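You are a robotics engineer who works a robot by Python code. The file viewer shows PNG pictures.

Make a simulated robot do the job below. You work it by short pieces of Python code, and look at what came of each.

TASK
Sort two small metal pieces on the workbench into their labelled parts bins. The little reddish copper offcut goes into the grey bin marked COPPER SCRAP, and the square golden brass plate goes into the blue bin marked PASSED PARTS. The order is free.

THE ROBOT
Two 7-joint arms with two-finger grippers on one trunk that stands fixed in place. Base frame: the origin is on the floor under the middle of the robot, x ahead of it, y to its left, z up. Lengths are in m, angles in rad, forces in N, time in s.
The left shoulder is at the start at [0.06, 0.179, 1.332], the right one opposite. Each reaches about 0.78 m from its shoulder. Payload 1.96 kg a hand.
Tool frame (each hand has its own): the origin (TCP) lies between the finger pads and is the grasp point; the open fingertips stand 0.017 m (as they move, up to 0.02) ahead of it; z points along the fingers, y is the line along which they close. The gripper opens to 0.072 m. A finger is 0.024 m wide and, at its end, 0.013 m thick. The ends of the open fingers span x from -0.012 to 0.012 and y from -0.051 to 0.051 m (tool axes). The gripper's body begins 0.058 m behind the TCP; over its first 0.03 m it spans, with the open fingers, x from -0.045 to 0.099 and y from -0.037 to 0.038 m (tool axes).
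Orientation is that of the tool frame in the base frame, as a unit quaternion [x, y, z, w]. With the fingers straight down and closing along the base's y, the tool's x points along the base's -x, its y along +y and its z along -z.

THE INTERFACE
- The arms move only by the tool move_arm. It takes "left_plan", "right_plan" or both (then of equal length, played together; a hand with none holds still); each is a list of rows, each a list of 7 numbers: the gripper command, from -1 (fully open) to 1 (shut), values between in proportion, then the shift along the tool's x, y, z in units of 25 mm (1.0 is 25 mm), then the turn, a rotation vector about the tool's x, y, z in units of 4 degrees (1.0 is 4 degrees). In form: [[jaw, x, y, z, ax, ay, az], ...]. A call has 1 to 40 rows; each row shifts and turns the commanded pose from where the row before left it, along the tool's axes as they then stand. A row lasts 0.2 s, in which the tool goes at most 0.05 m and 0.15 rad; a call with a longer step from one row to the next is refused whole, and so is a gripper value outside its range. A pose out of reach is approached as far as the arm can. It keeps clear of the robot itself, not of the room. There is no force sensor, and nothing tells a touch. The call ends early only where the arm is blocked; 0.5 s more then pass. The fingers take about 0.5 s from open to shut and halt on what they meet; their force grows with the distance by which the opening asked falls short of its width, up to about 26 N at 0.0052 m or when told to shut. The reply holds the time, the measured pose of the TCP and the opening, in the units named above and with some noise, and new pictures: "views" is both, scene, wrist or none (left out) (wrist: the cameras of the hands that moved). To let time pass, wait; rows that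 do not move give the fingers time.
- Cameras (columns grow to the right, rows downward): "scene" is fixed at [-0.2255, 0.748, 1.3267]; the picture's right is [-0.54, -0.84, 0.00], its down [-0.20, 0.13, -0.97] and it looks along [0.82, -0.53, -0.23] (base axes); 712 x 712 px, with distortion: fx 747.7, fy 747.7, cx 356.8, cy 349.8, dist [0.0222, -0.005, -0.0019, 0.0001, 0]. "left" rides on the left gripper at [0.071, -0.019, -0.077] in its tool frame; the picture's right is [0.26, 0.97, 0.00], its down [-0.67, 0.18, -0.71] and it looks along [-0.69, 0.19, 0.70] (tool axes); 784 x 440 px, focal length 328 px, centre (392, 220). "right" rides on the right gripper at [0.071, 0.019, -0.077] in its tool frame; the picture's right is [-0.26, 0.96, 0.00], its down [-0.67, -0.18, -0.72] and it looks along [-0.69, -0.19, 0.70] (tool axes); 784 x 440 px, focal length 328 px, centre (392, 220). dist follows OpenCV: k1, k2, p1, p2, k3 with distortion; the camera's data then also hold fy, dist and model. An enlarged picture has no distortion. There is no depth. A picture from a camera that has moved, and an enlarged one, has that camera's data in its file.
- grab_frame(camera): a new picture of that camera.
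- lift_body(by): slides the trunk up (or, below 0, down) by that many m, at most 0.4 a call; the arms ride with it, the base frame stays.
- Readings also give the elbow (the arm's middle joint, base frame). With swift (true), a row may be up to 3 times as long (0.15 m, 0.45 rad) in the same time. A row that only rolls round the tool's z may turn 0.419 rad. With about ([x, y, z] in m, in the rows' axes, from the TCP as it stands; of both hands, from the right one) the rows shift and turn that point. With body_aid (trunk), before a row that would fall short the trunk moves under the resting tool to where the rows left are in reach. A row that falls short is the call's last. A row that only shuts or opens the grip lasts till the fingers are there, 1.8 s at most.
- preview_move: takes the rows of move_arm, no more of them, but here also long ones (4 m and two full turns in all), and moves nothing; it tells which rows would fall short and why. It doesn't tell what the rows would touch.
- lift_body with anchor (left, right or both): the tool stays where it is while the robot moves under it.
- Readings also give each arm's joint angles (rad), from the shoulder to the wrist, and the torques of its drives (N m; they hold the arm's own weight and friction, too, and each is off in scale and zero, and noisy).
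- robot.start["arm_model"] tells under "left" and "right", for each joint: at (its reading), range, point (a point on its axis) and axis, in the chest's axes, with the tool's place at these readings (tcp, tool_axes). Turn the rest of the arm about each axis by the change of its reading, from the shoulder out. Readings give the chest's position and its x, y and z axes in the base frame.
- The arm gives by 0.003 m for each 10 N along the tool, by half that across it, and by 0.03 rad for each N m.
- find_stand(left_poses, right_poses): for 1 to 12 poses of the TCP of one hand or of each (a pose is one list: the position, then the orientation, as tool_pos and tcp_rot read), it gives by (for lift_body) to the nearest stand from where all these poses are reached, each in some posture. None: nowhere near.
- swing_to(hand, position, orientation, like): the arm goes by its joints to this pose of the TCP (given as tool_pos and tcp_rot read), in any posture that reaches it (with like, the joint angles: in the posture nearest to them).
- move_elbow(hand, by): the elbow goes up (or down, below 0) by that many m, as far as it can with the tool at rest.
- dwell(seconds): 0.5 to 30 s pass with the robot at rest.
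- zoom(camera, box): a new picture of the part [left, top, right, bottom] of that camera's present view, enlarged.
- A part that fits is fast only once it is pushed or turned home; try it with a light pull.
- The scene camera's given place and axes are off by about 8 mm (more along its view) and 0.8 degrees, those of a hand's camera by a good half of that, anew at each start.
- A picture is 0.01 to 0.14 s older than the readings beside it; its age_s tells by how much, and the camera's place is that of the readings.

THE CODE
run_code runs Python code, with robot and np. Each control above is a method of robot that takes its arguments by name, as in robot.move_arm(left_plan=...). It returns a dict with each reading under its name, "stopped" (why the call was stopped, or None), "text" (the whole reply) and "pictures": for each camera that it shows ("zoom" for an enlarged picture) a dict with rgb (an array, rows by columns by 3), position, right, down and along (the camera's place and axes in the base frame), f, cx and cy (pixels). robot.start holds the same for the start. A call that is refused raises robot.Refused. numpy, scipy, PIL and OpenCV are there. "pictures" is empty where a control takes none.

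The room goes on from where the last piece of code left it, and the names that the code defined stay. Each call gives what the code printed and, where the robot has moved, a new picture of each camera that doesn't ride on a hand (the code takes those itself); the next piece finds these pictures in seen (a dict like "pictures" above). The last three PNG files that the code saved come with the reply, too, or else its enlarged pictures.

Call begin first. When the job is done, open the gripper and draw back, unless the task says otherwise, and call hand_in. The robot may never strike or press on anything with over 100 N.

Request:
begin()

```text
The code runs in /workdir/runs/start0.
clock: 0.0
left_tool_pos: [0.2917, 0.336, 1.2142]
left_tcp_rot: [0.0, 1.0, 0.001, 0.0]
left_finger_gap: 0.0718
left_joint angles: [0.497, -0.007, -0.096, 2.368, -0.002, 0.78, -0.593]
left_joint torques: [0.14, -6.3, -0.11, -4.99, 0.07, 0.01, 0.03]
left_elbow: [0.0875, 0.199, 1.6011]
right_tool_pos: [0.3404, -0.0103, 1.2587]
right_tcp_rot: [0.0, 1.0, 0.0, -0.001]
right_finger_gap: 0.0718
right_joint angles: [-0.536, 0.058, 0.003, 2.128, 0.0, 0.956, 0.539]
right_joint torques: [0.83, -9.95, -0.08, -5.31, 0.03, 0.0, 0.06]
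right_elbow: [0.1037, -0.1528, 1.5993]
trunk travel left (down, up): [-0.877, 0.113]
chest position: [0.0018, 0.0009, 1.3312]
chest axes: [[1.0, 0.0, -0.0009], [0.0, 1.0, -0.0008], [0.0009, 0.0008, 1.0]]
at 0 s; pictures: scene
```

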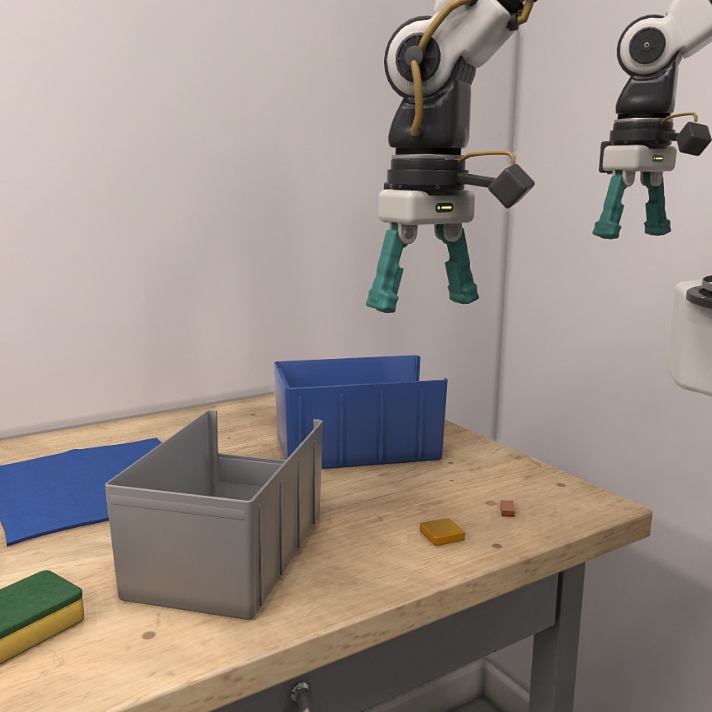

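```python
from PIL import Image
print({k:(v if k not in('pictures',) else '..') for k,v in robot.start.items()})
P={}
for c in ['left','right']:
    r=robot.grab_frame(camera=c)
    p=r['pictures'][c]; P[c]=p
    Image.fromarray(p['rgb']).save(c+'.png')
    print({k:v for k,v in p.items() if k!='rgb'})
r=robot.zoom(camera='scene',box=[380,450,560,600]); Image.fromarray(r['pictures']['zoom']['rgb']).save('z.png')
print({k:v for k,v in r['pictures']['zoom'].items() if k!='rgb'})
```

```text
{'stopped': None, 'text': 'clock: 0.0\nleft_tool_pos: [0.2917, 0.336, 1.2142]\nleft_tcp_rot: [0.0, 1.0, 0.001, 0.0]\nleft_finger_gap: 0.0718\nleft_joint angles: [0.497, -0.007, -0.096, 2.368, -0.002, 0.78, -0.593]\nleft_joint torques: [0.14, -6.3, -0.11, -4.99, 0.07, 0.01, 0.03]\nleft_elbow: [0.0875, 0.199, 1.6011]\nright_tool_pos: [0.3404, -0.0103, 1.2587]\nright_tcp_rot: [0.0, 1.0, 0.0, -0.001]\nright_finger_gap: 0.0718\nright_joint angles: [-0.536, 0.058, 0.003, 2.128, 0.0, 0.956, 0.539]\nright_joint torques: [0.83, -9.95, -0.08, -5.31, 0.03, 0.0, 0.06]\nright_elbow: [0.1037, -0.1528, 1.5993]\ntrunk travel left (down, up): [-0.877, 0.113]\nchest position: [0.0018, 0.0009, 1.3312]\nchest axes: [[1.0, 0.0, -0.0009], [0.0, 1.0, -0.0008], [0.0009, 0.0008, 1.0]]', 'clock': 0.0, 'left_tool_pos': [0.2917, 0.336, 1.2142], 'left_tcp_rot': [0.0, 1.0, 0.001, 0.0], 'left_finger_gap': 0.0718, 'left_joint angles': [0.497, -0.007, -0.096, 2.368, -0.002, 0.78, -0.593], 'left_joint torques': [0.14, -6.3, -0.11, -4.99, 0.07, 0.01, 0.03], 'left_elbow': [0.0875, 0.199, 1.6011], 'right_tool_pos': [0.3404, -0.0103, 1.2587], 'right_tcp_rot': [0.0, 1.0, 0.0, -0.001], 'right_finger_gap': 0.0718, 'right_joint angles': [-0.536, 0.058, 0.003, 2.128, 0.0, 0.956, 0.539], 'right_joint torques': [0.83, -9.95, -0.08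, -5.31, 0.03, 0.0, 0.06], 'right_elbow': [0.1037, -0.1528, 1.5993], 'trunk travel left (down, up)': [-0.877, 0.113], 'chest position': [0.0018, 0.0009, 1.3312], 'chest axes': [[1.0, 0.0, -0.0009], [0.0, 1.0, -0.0008], [0.0009, 0.0008, 1.0]], 'pictures': '..', 'arm_model': {'left': {'at': [0.49829, -0.00663, -0.09652, 2.36806, -0.00105, 0.77999, -0.59411], 'range': [[-2.25147, 2.25147], [-0.31416, 2.70526], [-2.56563, 2.56563], [0.03491, 2.56563], [-2.86234, 2.86234], [-2.00713, 0.95993], [-3.00197, 3.00197]], 'point': [[0.0589, 0.1776, -0.0994], [0.0589, 0.1775, 0.0006], [0.0583, 0.1772, 0.0816], [0.0857, 0.1958, 0.2708], [0.1644, 0.2491, 0.224], [0.2887, 0.333, 0.0728], [0.2887, 0.3331, 0.0028]], 'axis': [[-0.0009, -0.0008, 1.0], [-0.4779, 0.8784, 0.0003], [0.0067, 0.0039, -1.0], [-0.5603, 0.8283, -0.0005], [-0.5835, -0.3942, 0.71], [-0.5597, 0.8287, 0.0002], [-0.0009, -0.0009, 1.0]], 'slides': [False, False, False, False, False, False, False], 'tcp': [0.2888, 0.3332, -0.1152], 'tool_axes': [[-1.0, 0.0001, -0.0009], [0.0001, 1.0, 0.0009], [0.0009, 0.0009, -1.0]]}, 'right': {'at': [-0.53651, 0.0569, 0.00367, 2.12825, 0.00035, 0.95661, 0.54], 'range': [[-2.25147, 2.25147], [-0.31416, 2.70526], [-2.56563, 2.56563], [0.03491, 2.56563], [-2.86234, 2.86234], [-2.00713, 0.95993], [-3.00197, 3.00197]], 'point': [[0.0589, -0.1795, -0.0997], [0.0589, -0.1796, 0.0003], [0.0627, -0.1773, 0.0812], [0.1014, -0.1542, 0.2679], [0.1887, -0.1018, 0.2385], [0.338, -0.0122, 0.116], [0.338, -0.0122, 0.046]], 'axis': [[0.0009, 0.0008, -1.0], [-0.5112, 0.8595, 0.0002], [0.048, 0.0283, 0.9984], [-0.5143, 0.8576, 0.0004], [0.7012, 0.4208, -0.5755], [-0.5141, 0.8577, 0.0007], [0.0005, 0.0011, -1.0]], 'slides': [False, False, False, False, False, False, False], 'tcp': [0.3381, -0.012, -0.072], 'tool_axes':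 [[-1.0, 0.0001, -0.0005], [0.0001, 1.0, 0.0011], [0.0005, 0.0011, -1.0]]}}}
{'position': array([0.2201, 0.3167, 1.2931]), 'right': array([-2.627e-01,  9.649e-01, -5.000e-04]), 'down': array([0.6747, 0.1841, 0.7147]), 'along': array([ 0.6898,  0.1874, -0.6994]), 'f': 328.5, 'cx': 392.0, 'cy': 220.0, 'age_s': 0.046}
{'position': array([0.2675, 0.0091, 1.3357]), 'right': array([ 2.626e-01,  9.649e-01, -6.000e-04]), 'down': array([ 0.6757, -0.1835,  0.714 ]), 'along': array([ 0.6888, -0.1879, -0.7002]), 'f': 328.5, 'cx': 392.0, 'cy': 220.0, 'age_s': 0.026}
{'position': array([-0.2255,  0.748 ,  1.3267]), 'right': array([-0.5403, -0.8415,  0.    ]), 'down': array([-0.1951,  0.1253, -0.9728]), 'along': array([ 0.8186, -0.5255, -0.2318]), 'f': 2962.1, 'cx': -91.9, 'cy': -337.9, 'age_s': 0.063}
at 0 s; pictures: left.png, right.png, z.png
```

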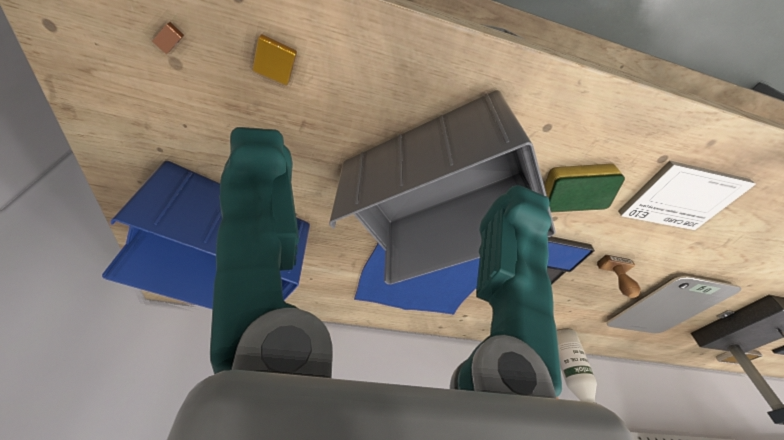

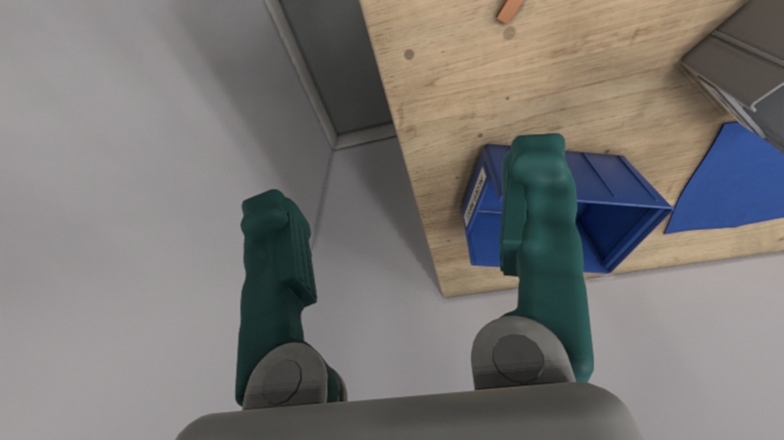

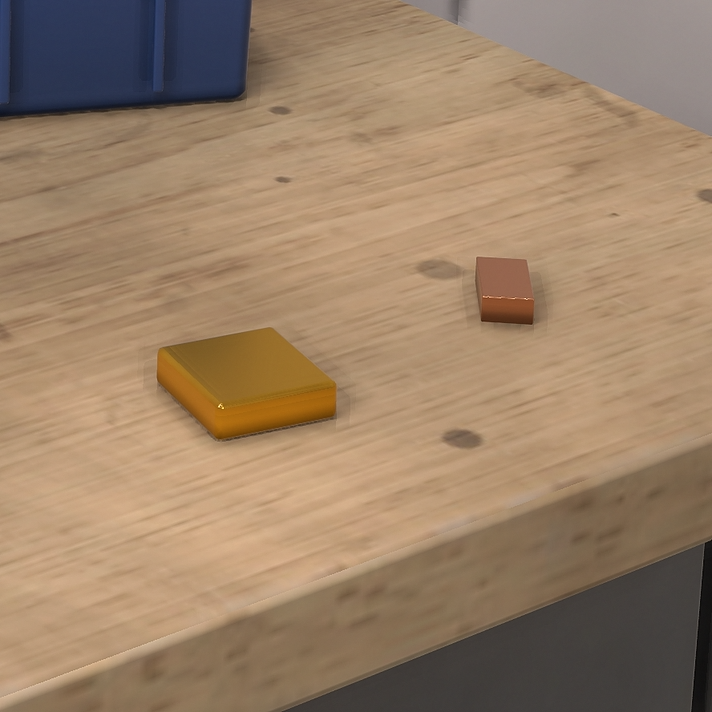

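```python
import cv2
from scipy.spatial.transform import Rotation as Rot
def ray(p,u,v):
    if 'dist' in p and p['dist'] is not None:
        K=np.array([[p['f'],0,p['cx']],[0,p.get('fy',p['f']),p['cy']],[0,0,1]])
        x,y=cv2.undistortPoints(np.array([[[u,v]]],float),K,np.array(p['dist'],float))[0,0]
    else:
        x=(u-p['cx'])/p['f']; y=(v-p['cy'])/p['f']
    d=np.array(p['along'])+x*np.array(p['right'])+y*np.array(p['down'])
    return np.array(p['position']),d/np.linalg.norm(d)
def tri(obs):
    A=np.zeros((3,3));b=np.zeros(3);R=[ray(*o) for o in obs]
    for o,d in R:
        M=np.eye(3)-np.outer(d,d);A+=M;b+=M@o
    x=np.linalg.solve(A,b)
    return x.round(4),[round(float(np.linalg.norm(np.cross(x-o,d))),4) for o,d in R]
def onz(p,u,v,z):
    o,d=ray(p,u,v);return (o+d*(z-o[2])/d[2]).round(4)
def proj(p,X):
    d=np.array(X)-p['position'];z=d@p['along']
    return np.array([p['cx']+p['f']*(d@p['right'])/z,p['cy']+p['f']*(d@p['down'])/z]).round(1)
S=robot.start['pictures']['scene'];print({k:v for k,v in S.items() if k!='rgb'})
L=P['left'];R=P['right']
print('brass',tri([(S,442,527),(L,274,61)]))
print('copper',tri([(S,507,505),(L,167,38)]))
print('knot',tri([(S,490.5,502),(L,176,63),(R,509,33)]))
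print('knot2',tri([(S,562,484.5),(L,49,25),(R,408,54)]))
print('knot3',tri([(S,149,635),(L,547,128)]))
print('grey corner',tri([(S,252,505),(L,531,142)]))
print('grey corner',tri([(S,317,420),(L,331,224)]))
print('grey corner',tri([(S,212,410),(L,387,283)]))
print('blue corner',tri([(S,447,379),(L,112,222)]))
print('blue corner',tri([(S,418,356),(L,103,277)]))
print('blue corner',tri([(S,288,388),(R,673,208)]))
print('blue corner',tri([(S,276,362),(R,609,272)]))
r=robot.zoom(camera='right',box=[430,140,560,270]); Image.fromarray(r['pictures']['zoom']['rgb']).rotate(180).save('z.png')
r=robot.zoom(camera='left',box=[130,0,330,110]); Image.fromarray(r['pictures']['zoom']['rgb']).save('z2.png')
```

```text
{'position': array([-0.2255,  0.748 ,  1.3267]), 'right': array([-0.5403, -0.8415,  0.    ]), 'down': array([-0.1951,  0.1253, -0.9728]), 'along': array([ 0.8186, -0.5255, -0.2318]), 'f': 747.7, 'cx': 356.8, 'cy': 349.8, 'fy': 747.7, 'dist': array([ 0.0222, -0.005 , -0.0019,  0.0001,  0.    ]), 'model': 'radial', 'age_s': 0.063}
brass (array([0.3844, 0.2334, 0.9269]), [0.0054, 0.0054])
copper (array([0.389 , 0.128 , 0.9271]), [0.0048, 0.0048])
knot (array([0.4259, 0.1158, 0.9068]), [0.0099, 0.0048, 0.0068])
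knot2 (array([ 0.4173, -0.0054,  0.9074]), [0.0083, 0.0036, 0.0065])
knot3 (array([0.3866, 0.5758, 0.9081]), [0.0065, 0.0065])
grey corner (array([0.3501, 0.4874, 1.0305]), [0.0042, 0.0042])
grey corner (array([0.5102, 0.3251, 1.0335]), [0.0077, 0.0077])
grey corner (array([0.6123, 0.4181, 1.0333]), [0.0074, 0.0074])
blue corner (array([0.5578, 0.0888, 1.041 ]), [0.0046, 0.0046])
blue corner (array([0.6871, 0.0401, 1.0394]), [0.0064, 0.0064])
blue corner (array([0.655 , 0.29  , 1.0293]), [0.0088, 0.0088])
blue corner (array([0.7935, 0.2386, 1.028 ]), [0.0101, 0.0101])
at 0 s; pictures: z.png, z2.png
```

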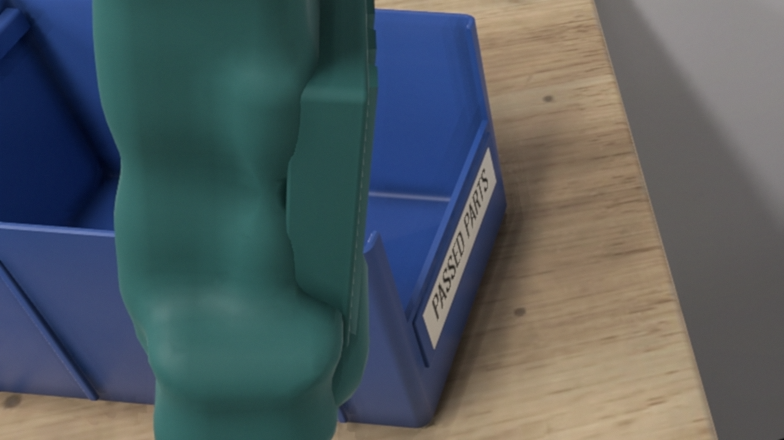

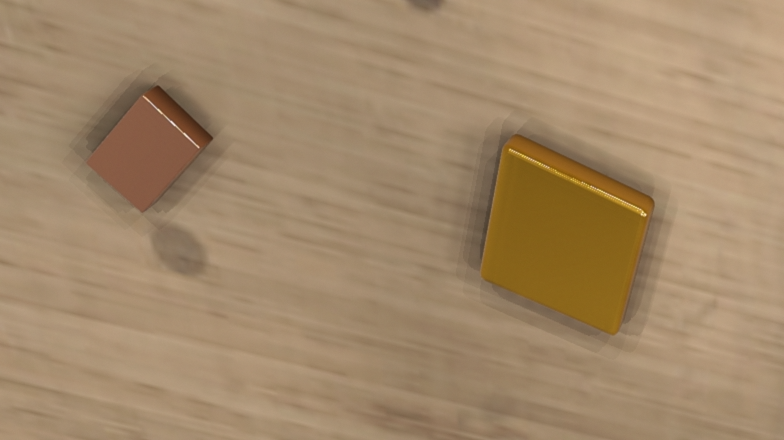

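```python
st={'r':robot.start}
jaw={'left':-1.0,'right':-1.0}
def pose(h):
    r=st['r'];return np.array(r[h+'_tool_pos']),Rot.from_quat(r[h+'_tcp_rot'])
def rows_to(p0,R0,p1,R1,j,step=0.03,astep=0.1):
    dv=(R0.inv()*R1).as_rotvec()
    n=int(max(1,np.ceil(np.linalg.norm(p1-p0)/step),np.ceil(np.linalg.norm(dv)/astep)))
    rows=[];Rc=R0
    for i in range(n):
        d=Rc.inv().apply((p1-p0)/n)
        rows.append([j]+list(d/0.025)+list(dv/n/np.radians(4)))
        Rc=Rc*Rot.from_rotvec(dv/n)
    return [[float(x) for x in r] for r in rows]
def show(h):
    p,R=pose(h);r=st['r']
    print(h,p,'z',R.apply([0,0,1]).round(3),'y',R.apply([0,1,0]).round(3),'gap',r[h+'_finger_gap'],'stop',r['stopped'],'t',r['clock'])
def goto(h,p1,R1=None,step=0.03,astep=0.1,views=None,prev=False):
    p0,R0=pose(h)
    if R1 is None:R1=R0
    rows=rows_to(p0,R0,np.array(p1,float),R1,jaw[h],step,astep)
    if prev:
        r=robot.preview_move(**{h+'_plan':rows});print(r['text']);return r
    kw={h+'_plan':rows}
    if views:kw['views']=views
    r=robot.move_arm(**kw);st['r']=r;show(h);return r
def down(yaw=0,tilt=0):
    # yaw deg about base z; tilt deg: fingers lean along the yawed +x
    return Rot.from_euler('z',yaw,degrees=True)*Rot.from_euler('y',-tilt,degrees=True)*Rot.from_quat([0,1,0,0])
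def snap(c,name=None):
    p=robot.grab_frame(camera=c)['pictures'][c]
    if name:Image.fromarray(p['rgb']).save(name+'.png')
    return p
def zm(c,box,name=None):
    p=robot.zoom(camera=c,box=[int(b) for b in box])['pictures']['zoom']
    if name:Image.fromarray(p['rgb']).save(name+'.png')
    return p
V=[]
goto('left',[0.33,0.22,1.15],down(0));V.append(snap('left','v0'));print(st['r']['left_joint angles'])
goto('left',[0.36,0.21,1.06],down(0));V.append(snap('left','v1'))
goto('left',[0.30,0.17,1.04],down(0));V.append(snap('left','v2'))
print(st['r']['text'])
```

```text
left [0.3292 0.2178 1.1518] z [-0.002  0.    -1.   ] y [0. 1. 0.] gap 0.0718 stop None t 2.1
[0.239, 0.176, 0.094, 2.431, -0.031, 0.538, -0.12]
left [0.36   0.2115 1.0604] z [-0.004 -0.004 -1.   ] y [ 0.002  1.    -0.004] gap 0.0718 stop None t 3.4
left [0.2995 0.1697 1.0396] z [ 0.006  0.004 -1.   ] y [-0.     1.     0.004] gap 0.0718 stop None t 4.5
clock: 4.5
left_tool_pos: [0.2995, 0.1697, 1.0396]
left_tcp_rot: [0.0, 1.0, 0.002, 0.003]
left_finger_gap: 0.0718
left_joint angles: [-0.044, 0.585, 0.0, 2.48, -0.061, 0.07, 0.105]
left_joint torques: [0.49, -8.46, 0.33, -1.65, -0.04, 0.1, 0.01]
left_elbow: [0.2359, 0.1696, 1.5351]
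right_tool_pos: [0.3409, -0.0106, 1.259]
right_tcp_rot: [0.0, 1.0, 0.0, -0.002]
right_finger_gap: 0.0718
right_joint angles: [-0.536, 0.058, 0.003, 2.128, 0.0, 0.958, 0.541]
right_joint torques: [1.04, -9.63, -0.15, -5.34, 0.07, -0.04, 0.02]
right_elbow: [0.106, -0.1512, 1.5992]
left joints allow a turn about the tool's z of: [4.363, -4.189]
trunk travel left (down, up): [-0.877, 0.113]
chest position: [0.0019, 0.0008, 1.3317]
chest axes: [[1.0, 0.0, -0.0011], [0.0, 1.0, -0.0001], [0.0011, 0.0001, 1.0]]
at 5 s; pictures: scene, v0.png, v1.png, v2.png
```

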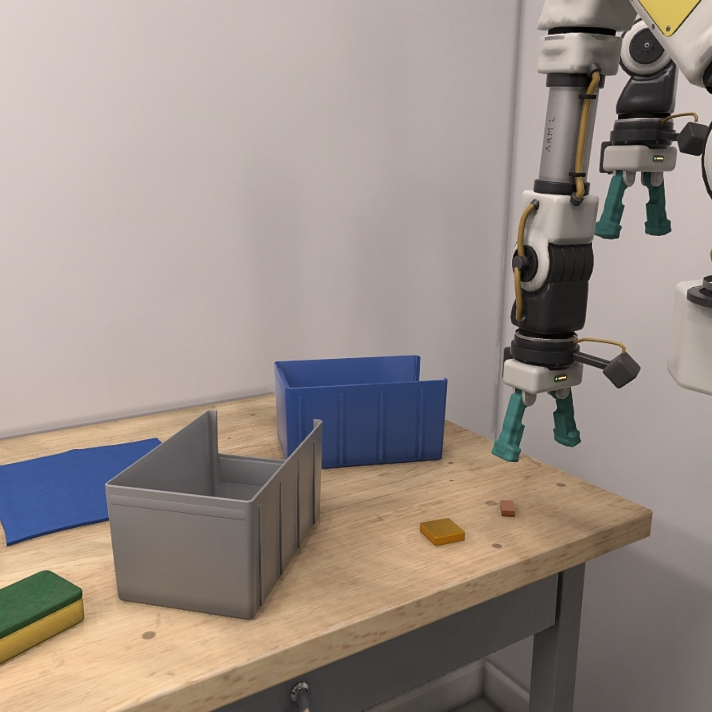

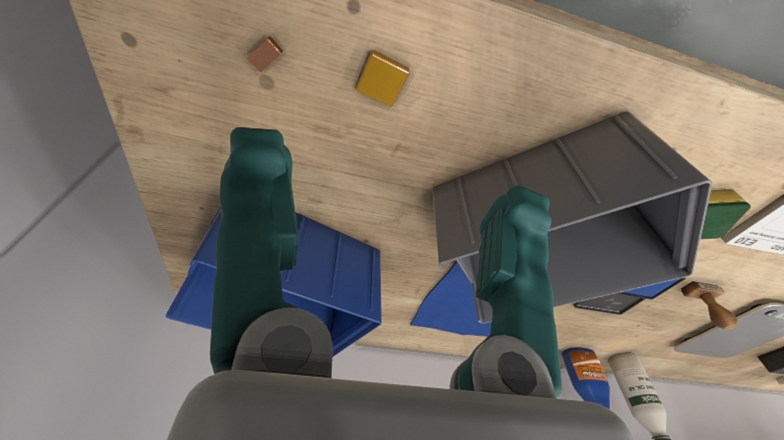

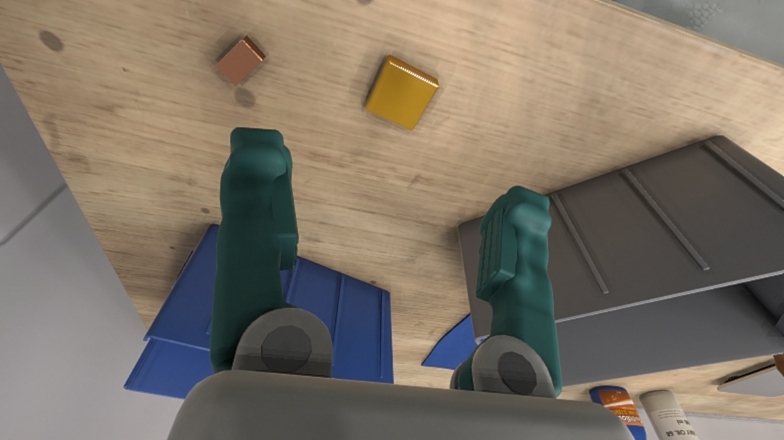

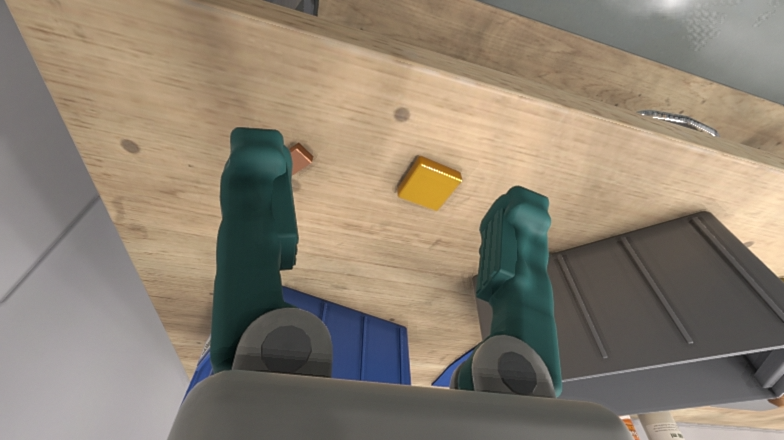

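```python
goto('left',[0.35,0.19,1.05],down(-45));V.append(snap('left','v3'))
goto('left',[0.37,0.17,1.05],down(45));V.append(snap('left','v4'))
goto('left',[0.39,0.17,1.05],down(90));V.append(snap('left','v5'))
print(st['r']['text'])
```

```text
left [0.3516 0.1889 1.0497] z [-0.002 -0.006 -1.   ] y [ 0.705  0.709 -0.006] gap 0.0718 stop None t 6.8
left [0.3689 0.17   1.05  ] z [-0.001  0.002 -1.   ] y [-0.706  0.708  0.002] gap 0.0718 stop None t 10.4
left [0.3906 0.1691 1.0497] z [ 0.001  0.001 -1.   ] y [-1.     0.    -0.001] gap 0.0718 stop None t 12.5
clock: 12.5
left_tool_pos: [0.3906, 0.1691, 1.0497]
left_tcp_rot: [-0.707, 0.707, 0.0, 0.001]
left_finger_gap: 0.0718
left_joint angles: [-0.304, 0.688, -0.286, 2.145, 0.513, 0.37, 1.168]
left_joint torques: [0.27, -11.55, -1.09, -2.66, 0.1, -0.01, 0.01]
left_elbow: [0.2521, 0.1278, 1.5202]
right_tool_pos: [0.3408, -0.0106, 1.2591]
right_tcp_rot: [0.0, 1.0, 0.0, -0.001]
right_finger_gap: 0.0718
right_joint angles: [-0.538, 0.056, 0.003, 2.129, 0.0, 0.956, 0.541]
right_joint torques: [1.0, -10.01, -0.13, -5.28, 0.06, -0.02, 0.01]
right_elbow: [0.0986, -0.1541, 1.5972]
left joints allow a turn about the tool's z of: [5.585, -2.269]
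trunk travel left (down, up): [-0.877, 0.113]
chest position: [0.0024, 0.0008, 1.3317]
chest axes: [[1.0, 0.0, -0.0015], [0.0, 1.0, -0.0002], [0.0015, 0.0002, 1.0]]
at 13 s; pictures: scene, v3.png, v4.png, v5.png
```

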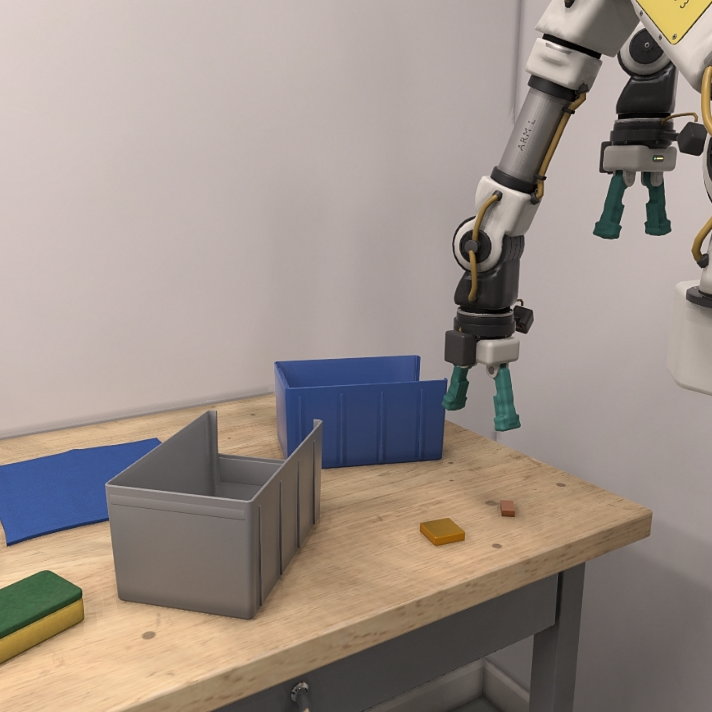

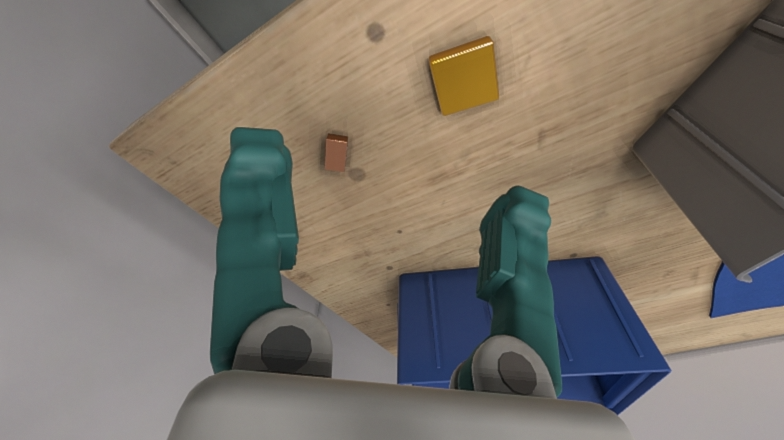

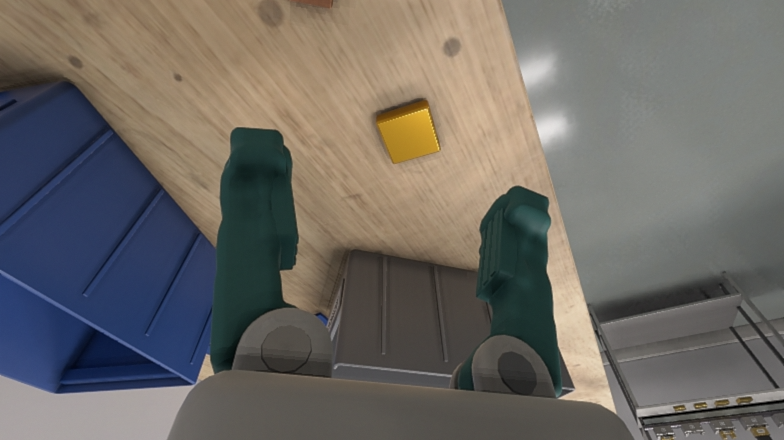

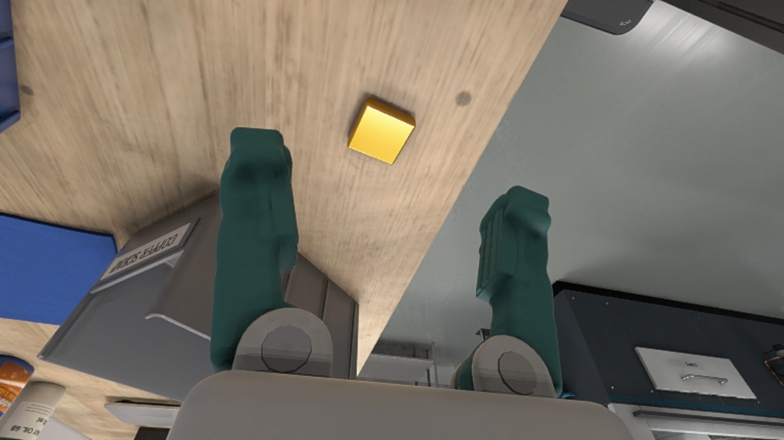

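```python
z=zm('left',[80,195,220,300]);Image.fromarray(z['rgb']).rotate(180).save('z.png')
views=[L]+V
def cen(p,u,v,r=12):
    g=p['rgb'].astype(float).sum(2)
    for it in range(3):
        u0,v0=int(round(u)),int(round(v))
        ys,xs=np.mgrid[max(0,v0-r):v0+r+1,max(0,u0-r):u0+r+1]
        w=g[ys,xs];bg=np.percentile(w,75);lo=np.percentile(w,3)
        m=np.clip((bg-w)/(bg-lo)-0.45,0,0.25)
        u=(m*xs).sum()/m.sum();v=(m*ys).sum()/m.sum()
    return u,v
K={'A':{0:(176,63),1:(267,82),2:(245,98),4:(357,175),5:(271,13)},
   'B':{1:(353,6),3:(402,114),4:(375,32),5:(452,46),6:(463,99)},
   'C':{0:(49,25),1:(128,39),2:(51,41),3:(130,146)},
   'D':{2:(205,210),4:(389,268),5:(75,62),6:(27,90)}}
obs=[]
for k,d in K.items():
    for i,(u,v) in d.items():
        c=cen(views[i],u,v,{'D':7}.get(k,14));obs.append((k,i,c))
    print(k,tri([(views[i],)+c for kk,i,c in obs if kk==k]),[np.round(c,1).tolist() for kk,i,c in obs if kk==k])
# crops
cs={'b':[(274,60),(382,78),(402,92),(430,182),(465,76),(408,131),(381,131)],'c':[(168,37),(265,54),(241,60),(300,158),(336,152)]}
im=Image.new('RGB',(4*400,3*400))
n=0;crop={}
for k in cs:
    for i,(u,v) in enumerate(cs[k]):
        b=(u-50,v-50,u+50,v+50);im.paste(Image.fromarray(views[i]['rgb']).crop(b).resize((400,400),Image.BICUBIC),((n%4)*400,(n//4)*400));crop[n]=(k,i,b);n+=1
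im.save('crops.png');print(crop)
```

```text
A (array([0.4095, 0.1156, 0.9123]), [0.0053, 0.0054, 0.0052, 0.0017, 0.0068]) [[169.8, 49.0], [262.4, 66.6], [242.3, 94.3], [347.1, 167.1], [270.4, 12.5]]
B (array([0.3347, 0.186 , 0.9088]), [0.0006, 0.0019, 0.0013, 0.0006, 0.0008]) [[353.2, 6.3], [401.0, 114.1], [375.0, 32.2], [451.3, 46.7], [463.0, 98.4]]
C (array([ 0.4172, -0.0084,  0.9   ]), [0.0001, 0.001, 0.0008, 0.0005]) [[49.1, 25.0], [128.5, 39.2], [50.8, 40.5], [129.9, 146.0]]
D (array([0.4386, 0.1267, 1.03  ]), [0.0194, 0.029, 0.0361, 0.0518]) [[205.0, 210.3], [389.9, 268.2], [75.1, 61.8], [20.3, 89.9]]
{0: ('b', 0, (224, 10, 324, 110)), 1: ('b', 1, (332, 28, 432, 128)), 2: ('b', 2, (352, 42, 452, 142)), 3: ('b', 3, (380, 132, 480, 232)), 4: ('b', 4, (415, 26, 515, 126)), 5: ('b', 5, (358, 81, 458, 181)), 6: ('b', 6, (331, 81, 431, 181)), 7: ('c', 0, (118, -13, 218, 87)), 8: ('c', 1, (215, 4, 315, 104)), 9: ('c', 2, (191, 10, 291, 110)), 10: ('c', 3, (250, 108, 350, 208)), 11: ('c', 4, (286, 102, 386, 202))}
at 13 s; pictures: z.png, crops.png
```

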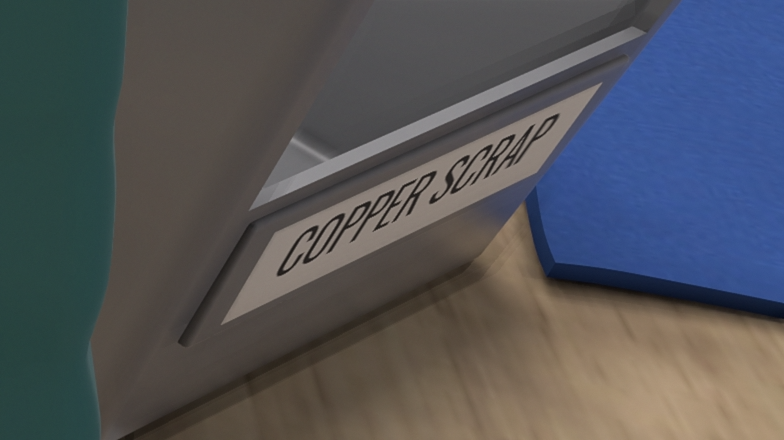

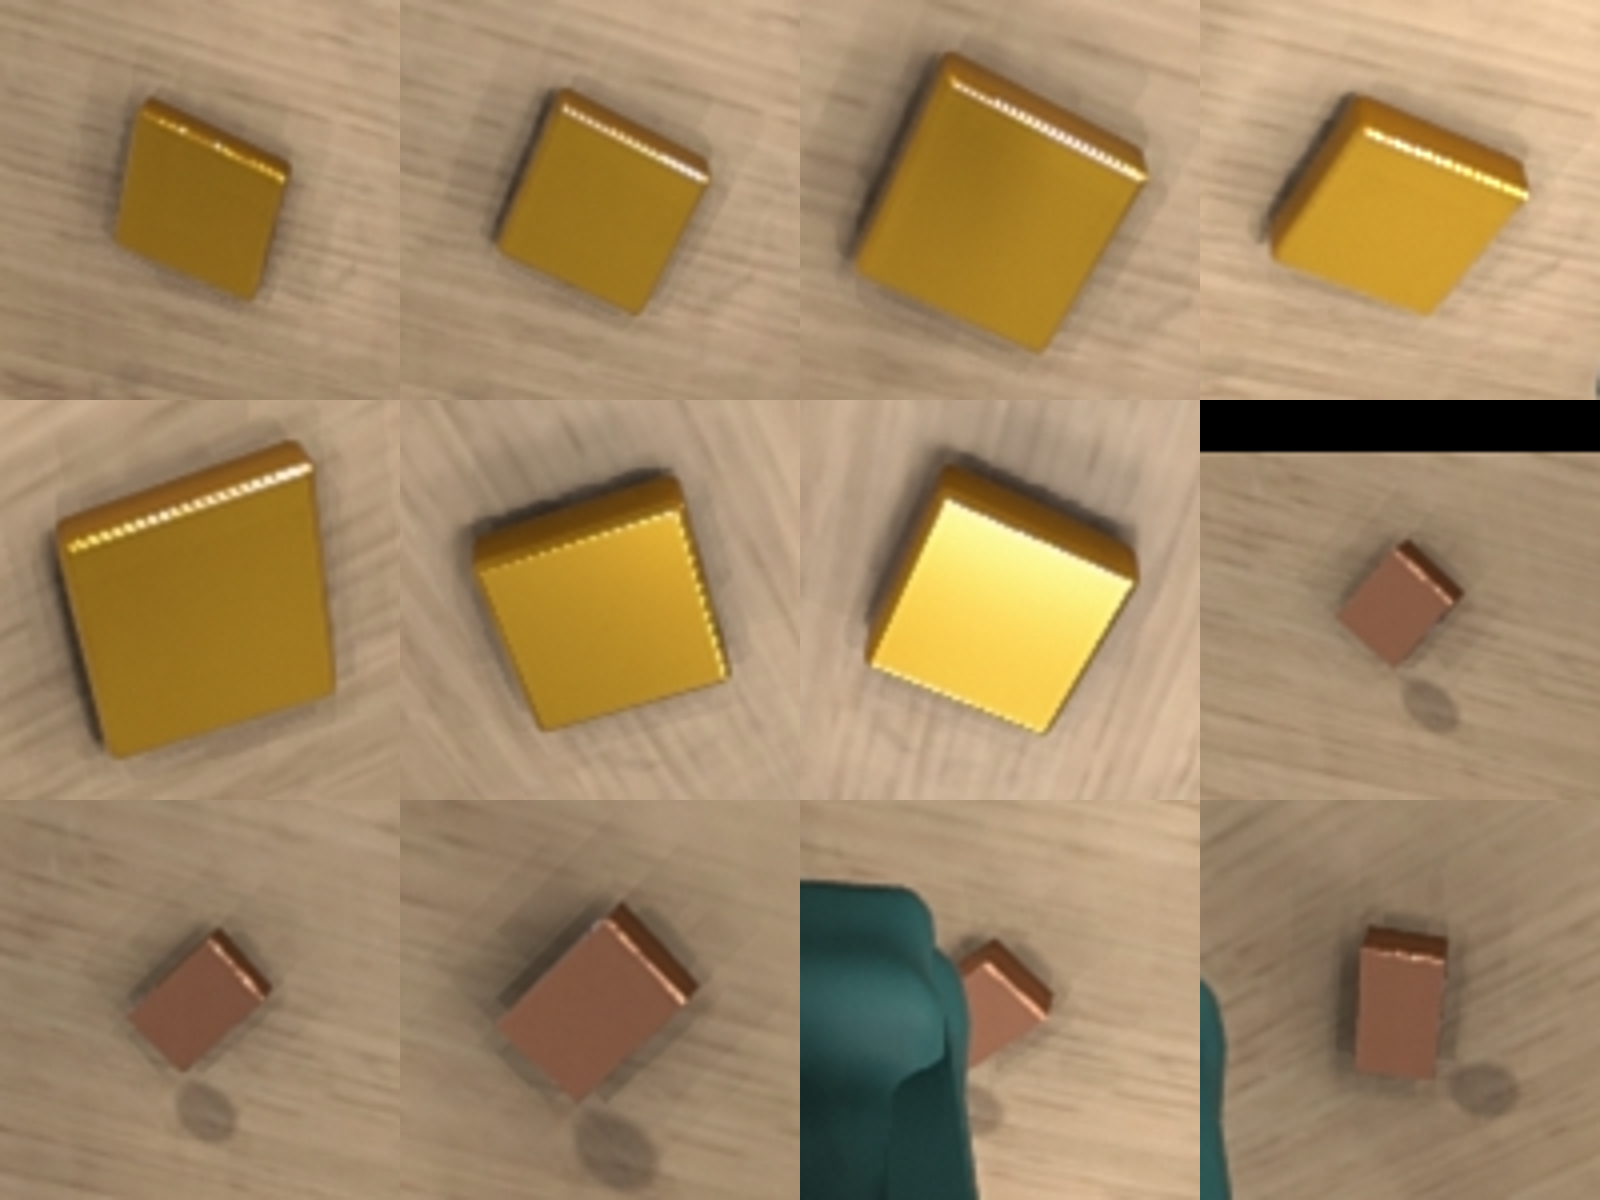

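```python
from scipy.optimize import least_squares
O=[(k,i,(c[0]+.5,c[1]+.5)) for k,i,c in obs if k in 'BC']
def add(n,d):
    k,i,b=crop[n]
    for name,(x,y) in d.items():O.append((name,i,(b[0]+(x-400*(n%4))/4,b[1]+(y-400*(n//4))/4)))
add(0,dict(NL=(143,108),NR=(289,181),FR=(253,301),FL=(116,240)))
add(1,dict(NL=(561,104),NR=(710,181),FR=(638,316),FL=(499,247)))
add(2,dict(NL=(946,78),NR=(1147,179),FR=(1043,354),FL=(857,268)))
add(3,dict(NL=(1361,127),NR=(1530,196),FR=(1431,317),FL=(1275,260)))
add(4,dict(NL=(62,548),NR=(313,464),FR=(336,692),FL=(110,760)))
add(5,dict(NL=(683,510),NR=(730,678),FR=(543,734),FL=(477,572)))
add(6,dict(NL=(1137,581),NR=(1044,737),FR=(868,664),FL=(946,497)))
add(7,dict(a=(1397,549),b=(1453,604),c=(1394,667),d=(1338,616),A=(1430,705)))
add(8,dict(a=(209,943),b=(263,999),c=(184,1072),d=(128,1018),A=(207,1111)))
add(9,dict(a=(607,920),b=(685,1003),c=(576,1103),d=(498,1023),A=(616,1149)))
add(10,dict(a=(984,961),b=(1047,1017)))
add(11,dict(a=(1362,951),b=(1445,960),c=(1435,1079),d=(1356,1071),A=(1483,1090)))
O.append(('A',5,(271,13)))
names=sorted({o[0] for o in O})
def corr(p,c):
    M=np.array([p['right'],p['down'],p['along']]).T
    M2=M@Rot.from_rotvec(c[3:6]).as_matrix()
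    q=dict(p);q['position']=p['position']+M@c[:3];q['right'],q['down'],q['along']=M2.T;return q
def pr(p,X):
    d=X-p['position'];z=d@p['along'];return np.array([p['cx']+p['f']*(d@p['right'])/z,p['cy']+p['f']*(d@p['down'])/z])
X0=np.array([tri([(views[i],)+c for k,i,c in O if k==n])[0] for n in names])
nv=len(views)
def res(x):
    c=x[:6];e=x[6:6+6*nv].reshape(nv,6);X=x[6+6*nv:].reshape(-1,3)
    vs=[corr(corr(v,c),e[i]) for i,v in enumerate(views)]
    r=[(pr(vs[i],X[names.index(k)])-uv)/0.5 for k,i,uv in O]
    zs=[X[names.index(k),2] for k in 'ABC']
    return np.concatenate(r+[c[:3]/0.003,c[3:]/0.006,(e[:,:3]/0.0004).ravel(),(e[:,3:]/0.0012).ravel(),(zs-np.mean(zs))/0.0003])
s=least_squares(res,np.r_[np.zeros(6+6*nv),X0.ravel()])
cal=s.x[:6];print(cal.round(4),np.sqrt(np.mean(s.fun[:2*len(O)]**2))*.5)
cov=np.linalg.inv(s.jac.T@s.jac);sd=np.sqrt(np.diag(cov));print(sd[:6].round(4))
X=dict(zip(names,s.x[6+6*nv:].reshape(-1,3)))
for i,n in enumerate(names):print(n,X[n].round(4),sd[6+6*nv+3*i:9+6*nv+3*i].round(4))
for q in (['NL','NR','FR','FL'],list('abcd')):
    print(np.mean([X[k] for k in q],0).round(4))
    for i in range(4):
        d=X[q[(i+1)%4]]-X[q[i]];print(' ',np.linalg.norm(d).round(4),np.degrees(np.arctan2(d[1],d[0])).round(1))
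```

```text
[-0.0018 -0.0037 -0.0038 -0.0011  0.0053 -0.0012] 0.31012850920444623
[0.0008 0.0022 0.0022 0.003  0.0032 0.0031]
A [0.4205 0.113  0.8995] [0.0006 0.0005 0.0032]
B [0.333  0.1853 0.8996] [0.0004 0.0004 0.0032]
C [ 0.414  -0.0092  0.8995] [0.001  0.0009 0.0032]
FL [0.3992 0.202  0.9121] [0.0004 0.0004 0.0032]
FR [0.4069 0.2401 0.9112] [0.0004 0.0004 0.0032]
NL [0.3622 0.2092 0.9118] [0.0004 0.0004 0.0032]
NR [0.3697 0.2474 0.911 ] [0.0004 0.0004 0.0032]
a [0.3768 0.1153 0.9067] [0.0007 0.0006 0.0033]
b [0.3862 0.1278 0.9072] [0.0007 0.0005 0.0033]
c [0.4081 0.1097 0.908 ] [0.0012 0.0009 0.0037]
d [0.3977 0.0977 0.9087] [0.0012 0.001  0.0037]
[0.3845 0.2247 0.9115]
  0.0389 78.9
  0.0379 -11.0
  0.0389 -101.5
  0.0376 169.0
[0.3922 0.1126 0.9076]
  0.0156 52.8
  0.0284 -39.5
  0.0159 -131.1
  0.0274 140.0
at 13 s; pictures: none, as the robot has not moved
```

```python
print(onz(R,335,148,0),onz(R,283,0,0))
goto('left',[0.38,0.18,1.05],down(0))
goto('left',[0.39,0.19,1.02],down(0,-35));views.append(snap('left','v6'))
goto('left',[0.34,0.22,1.02],Rot.from_euler('x',-30,degrees=True)*down(0,0));views.append(snap('left','v7'))
goto('left',[0.34,0.17,1.02],Rot.from_euler('x',22,degrees=True)*down(0,0));views.append(snap('left','v8'))
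```

```text
[ 1.0396 -0.4823  0.    ] [ 0.4366 -0.4276  0.    ]
left [0.3793 0.181  1.0504] z [ 0.     0.004 -1.   ] y [0.004 1.    0.004] gap 0.0718 stop None t 16.2
left [0.387  0.1877 1.0269] z [-0.468 -0.    -0.884] y [-0.002  1.     0.   ] gap 0.0718 stop None t 18.0
left [0.3401 0.222  1.0194] z [-0.001 -0.504 -0.864] y [-0.002  0.864 -0.504] gap 0.0718 stop None t 20.2
left [0.3403 0.1668 1.0201] z [ 0.004  0.377 -0.926] y [0.001 0.926 0.377] gap 0.0718 stop None t 23.2
at 23 s; pictures: scene, v6.png, v7.png, v8.png
```

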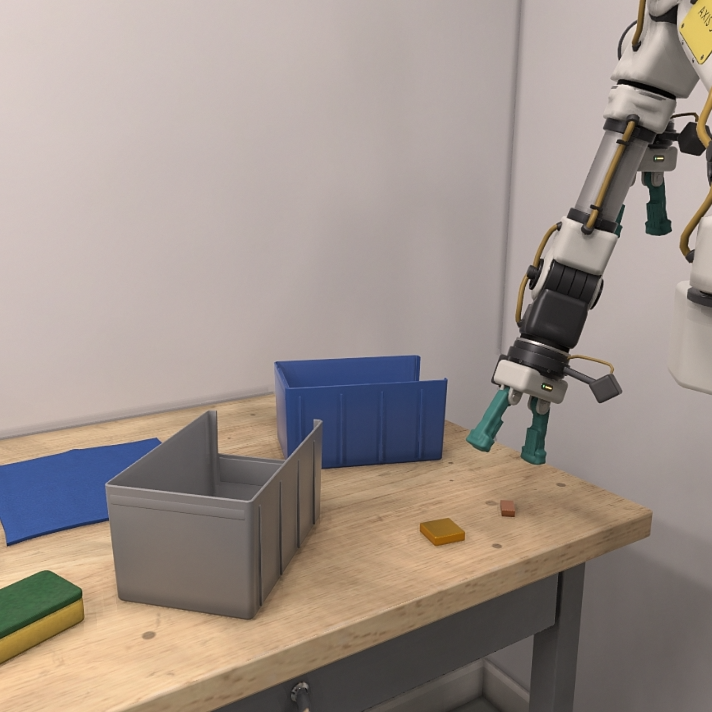

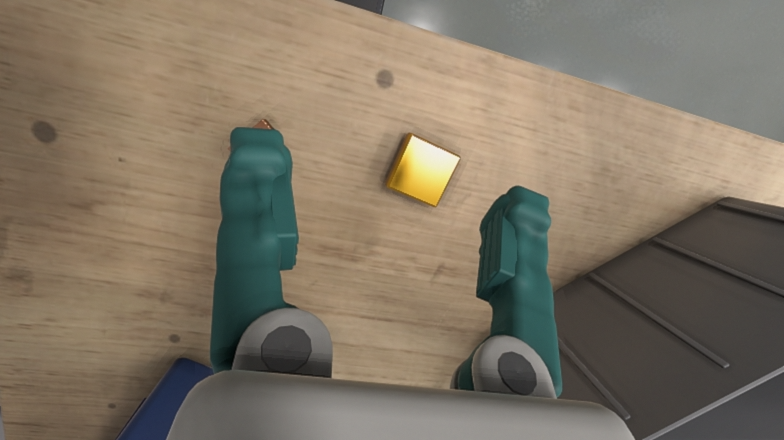

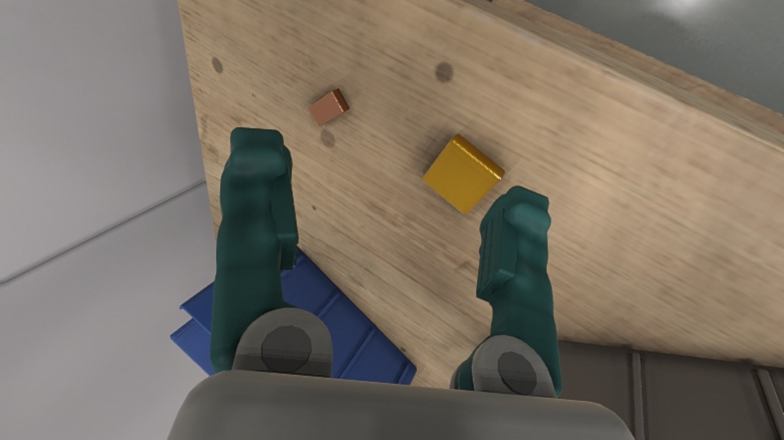

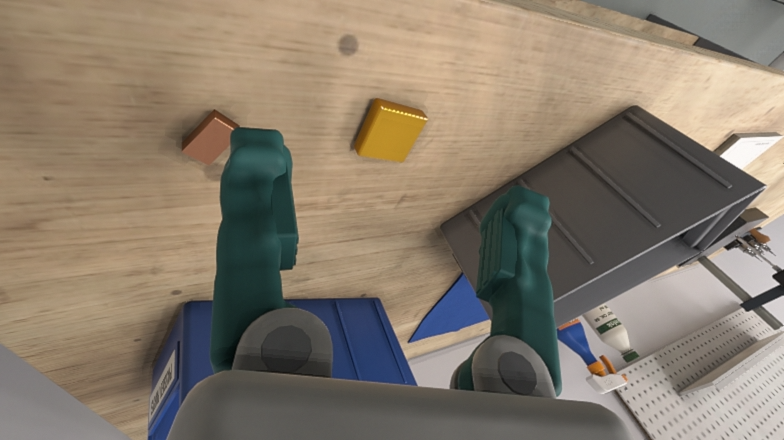

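```python
goto('left',[0.35,0.19,1.06],down(0))
for k,i,uv,r in [('B',7,(385,78),16),('C',7,(44,131),18),('B',8,(444,72),16),('C',8,(217,65),12),('B',9,(348,45),16)]:
    c=cen(views[i],*uv,r);O.append((k,i,(c[0]+.5,c[1]+.5)));print(k,i,np.round(c,1))
O+= [('A',8,(328,139.5)),('NR',7,(461,158.5)),('FR',7,(436.5,207)),('NR',8,(503,178)),('FR',8,(465,214)),('FL',8,(423,178)),('NR',9,(428,119.5)),('FR',9,(403.5,163))]
nv=len(views)
X0=np.array([X[n] for n in names])
s=least_squares(res,np.r_[np.zeros(6+6*nv),X0.ravel()])
cal=s.x[:6];print(cal.round(4),np.sqrt(np.mean(s.fun[:2*len(O)]**2))*.5)
cov=np.linalg.inv(s.jac.T@s.jac);sd=np.sqrt(np.diag(cov));print(sd[:6].round(4))
X=dict(zip(names,s.x[6+6*nv:].reshape(-1,3)))
for i,n in enumerate(names):print(n,X[n].round(4),sd[6+6*nv+3*i:9+6*nv+3*i].round(4))
for q in (['NL','NR','FR','FL'],list('abcd')):print(np.mean([X[k] for k in q],0).round(4))
W=[corr(v,cal) for v in views]
print('grey top near-closed',tri([(W[0],531,142),(W[1],711,181),(W[9],767,186)]))
print('grey top near-open',tri([(W[0],331,224),(W[1],440,263),(W[4],740,280),(W[6],146,316)]))
print('grey top far-open',tri([(W[0],387,283),(W[6],38,357)]))
print('grey top far-closed',tri([(W[1],692,276),(S,106,484)]),onz(W[1],692,276,1.025))
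print('grey bottom near-open',tri([(W[2],458,225),(W[4],633,148),(W[9],441,226),(W[5],350,249)]))
print('grey bottom near-closed',tri([(W[0],497,90),(W[1],626,112),(W[2],719,136),(W[9],635,105)]))
print('blue top near-open',tri([(W[0],112,222),(W[1],191,262),(W[2],144,340),(W[8],180,306)]))
print('blue top far-open',tri([(W[0],103,277),(W[1],166,316),(W[2],124,387),(W[8],171,336)]))
print('blue top near-closed',tri([(W[1],382,322),(W[4],670,371),(W[5],195,385)]))
print('blue top far-closed',tri([(R,609,272),(W[5],55,392)]))
```

```text
left [0.352  0.1913 1.0584] z [-0.002 -0.    -1.   ] y [-0.004  1.     0.   ] gap 0.0718 stop None t 24.5
B 7 [384.3  78.6]
C 7 [ 43.7 131.5]
B 8 [443.6  72.1]
C 8 [217.   64.9]
B 9 [347.4  44.8]
[-0.002  -0.0034 -0.0035 -0.0001  0.0056 -0.0012] 0.3435017805088311
[0.0007 0.0007 0.0008 0.0022 0.0027 0.0026]
A [0.4207 0.1131 0.9002] [0.0005 0.0005 0.0008]
B [0.3333 0.1852 0.9002] [0.0004 0.0004 0.0007]
C [ 0.4141 -0.009   0.9002] [0.0008 0.0008 0.0008]
FL [0.3993 0.2018 0.9123] [0.0004 0.0004 0.0008]
FR [0.407  0.2397 0.9118] [0.0004 0.0004 0.0008]
NL [0.3625 0.209  0.9122] [0.0004 0.0003 0.0008]
NR [0.37   0.2472 0.9108] [0.0004 0.0004 0.0008]
a [0.377  0.1152 0.907 ] [0.0006 0.0005 0.0012]
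b [0.3865 0.1277 0.9075] [0.0007 0.0005 0.0012]
c [0.4084 0.1096 0.9083] [0.0012 0.0009 0.0021]
d [0.398  0.0976 0.9089] [0.0011 0.001  0.0022]
[0.3847 0.2244 0.9118]
[0.3925 0.1125 0.9079]
grey top near-closed (array([0.3456, 0.4864, 1.0243]), [0.001, 0.0006, 0.0011])
grey top near-open (array([0.5089, 0.3195, 1.024 ]), [0.0016, 0.0026, 0.0002, 0.0038])
grey top far-open (array([0.6084, 0.4153, 1.0256]), [0.0008, 0.0008])
grey top far-closed (array([0.4553, 0.5892, 1.0323]), [0.0072, 0.0072]) [0.4532 0.5893 1.025 ]
grey bottom near-open (array([0.5075, 0.3237, 0.8992]), [0.0012, 0.0002, 0.0011, 0.0011])
grey bottom near-closed (array([0.3504, 0.4839, 0.902 ]), [0.0004, 0.0005, 0.0006, 0.0005])
blue top near-open (array([0.5697, 0.0705, 1.0252]), [0.0016, 0.0008, 0.001, 0.0015])
blue top far-open (array([0.7026, 0.0208, 1.0232]), [0.0013, 0.0005, 0.0007, 0.0017])
blue top near-closed (array([0.6426, 0.2901, 1.0257]), [0.0005, 0.0003, 0.0008])
blue top far-closed (array([0.7844, 0.2365, 1.023 ]), [0.0032, 0.0032])
at 25 s; pictures: scene
```

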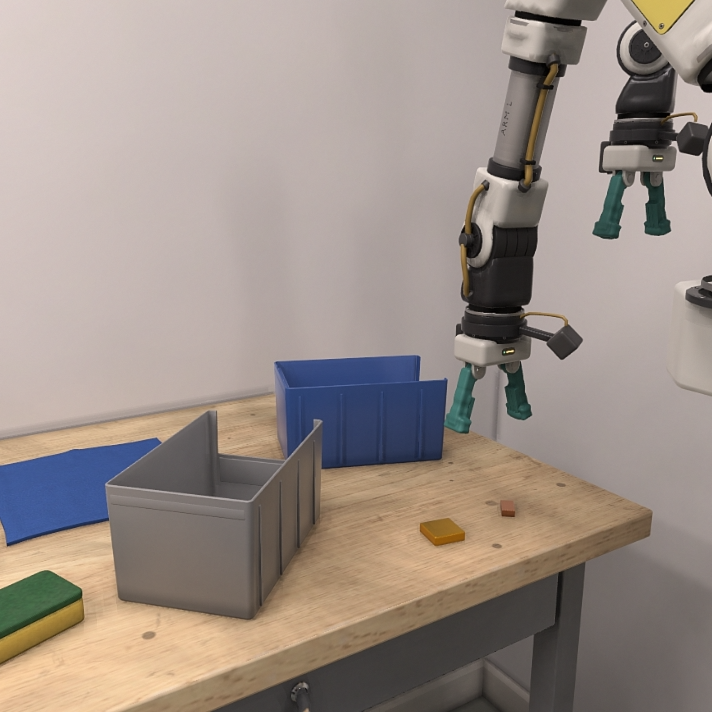

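```python
def grip(h,j,n=1):
    jaw[h]=j
    r=robot.move_arm(**{h+'_plan':[[j,0,0,0,0,0,0]]*n});st['r']=r;show(h);return r
CU=np.array([0.3925,0.1125]);
goto('left',[*CU,0.98],down(-39.5))
goto('left',[*CU,0.98],down(-39.5))
ims=[];ims2=[]
for j in (0.0,0.6,1.0):
    grip('left',j,2)
    u,v=proj(S,pose('left')[0])
    ims.append(zm('scene',[u-70,v-90,u+70,v+50])['rgb']);ims2.append(snap('left')['rgb'][:, 150:650])
Image.fromarray(np.hstack(ims)).resize((1602,534)).save('f.png');Image.fromarray(np.hstack(ims2)).save('f2.png')
```

```text
left [0.3909 0.1118 0.9808] z [-0.004 -0.001 -1.   ] y [ 0.636  0.771 -0.003] gap 0.0718 stop None t 26.5
left [0.3934 0.1135 0.9801] z [ 0.007  0.002 -1.   ] y [0.636 0.771 0.006] gap 0.0718 stop None t 27.0
left [0.393  0.1135 0.9804] z [ 0.005  0.002 -1.   ] y [0.636 0.771 0.005] gap 0.036 stop None t 28.0
left [0.3933 0.1125 0.9805] z [ 0.004  0.001 -1.   ] y [0.636 0.771 0.003] gap 0.0138 stop None t 29.0
left [0.3939 0.1127 0.9809] z [ 0.004  0.001 -1.   ] y [0.636 0.771 0.003] gap 0.0002 stop None t 30.0
at 30 s; pictures: scene, f.png, f2.png
```

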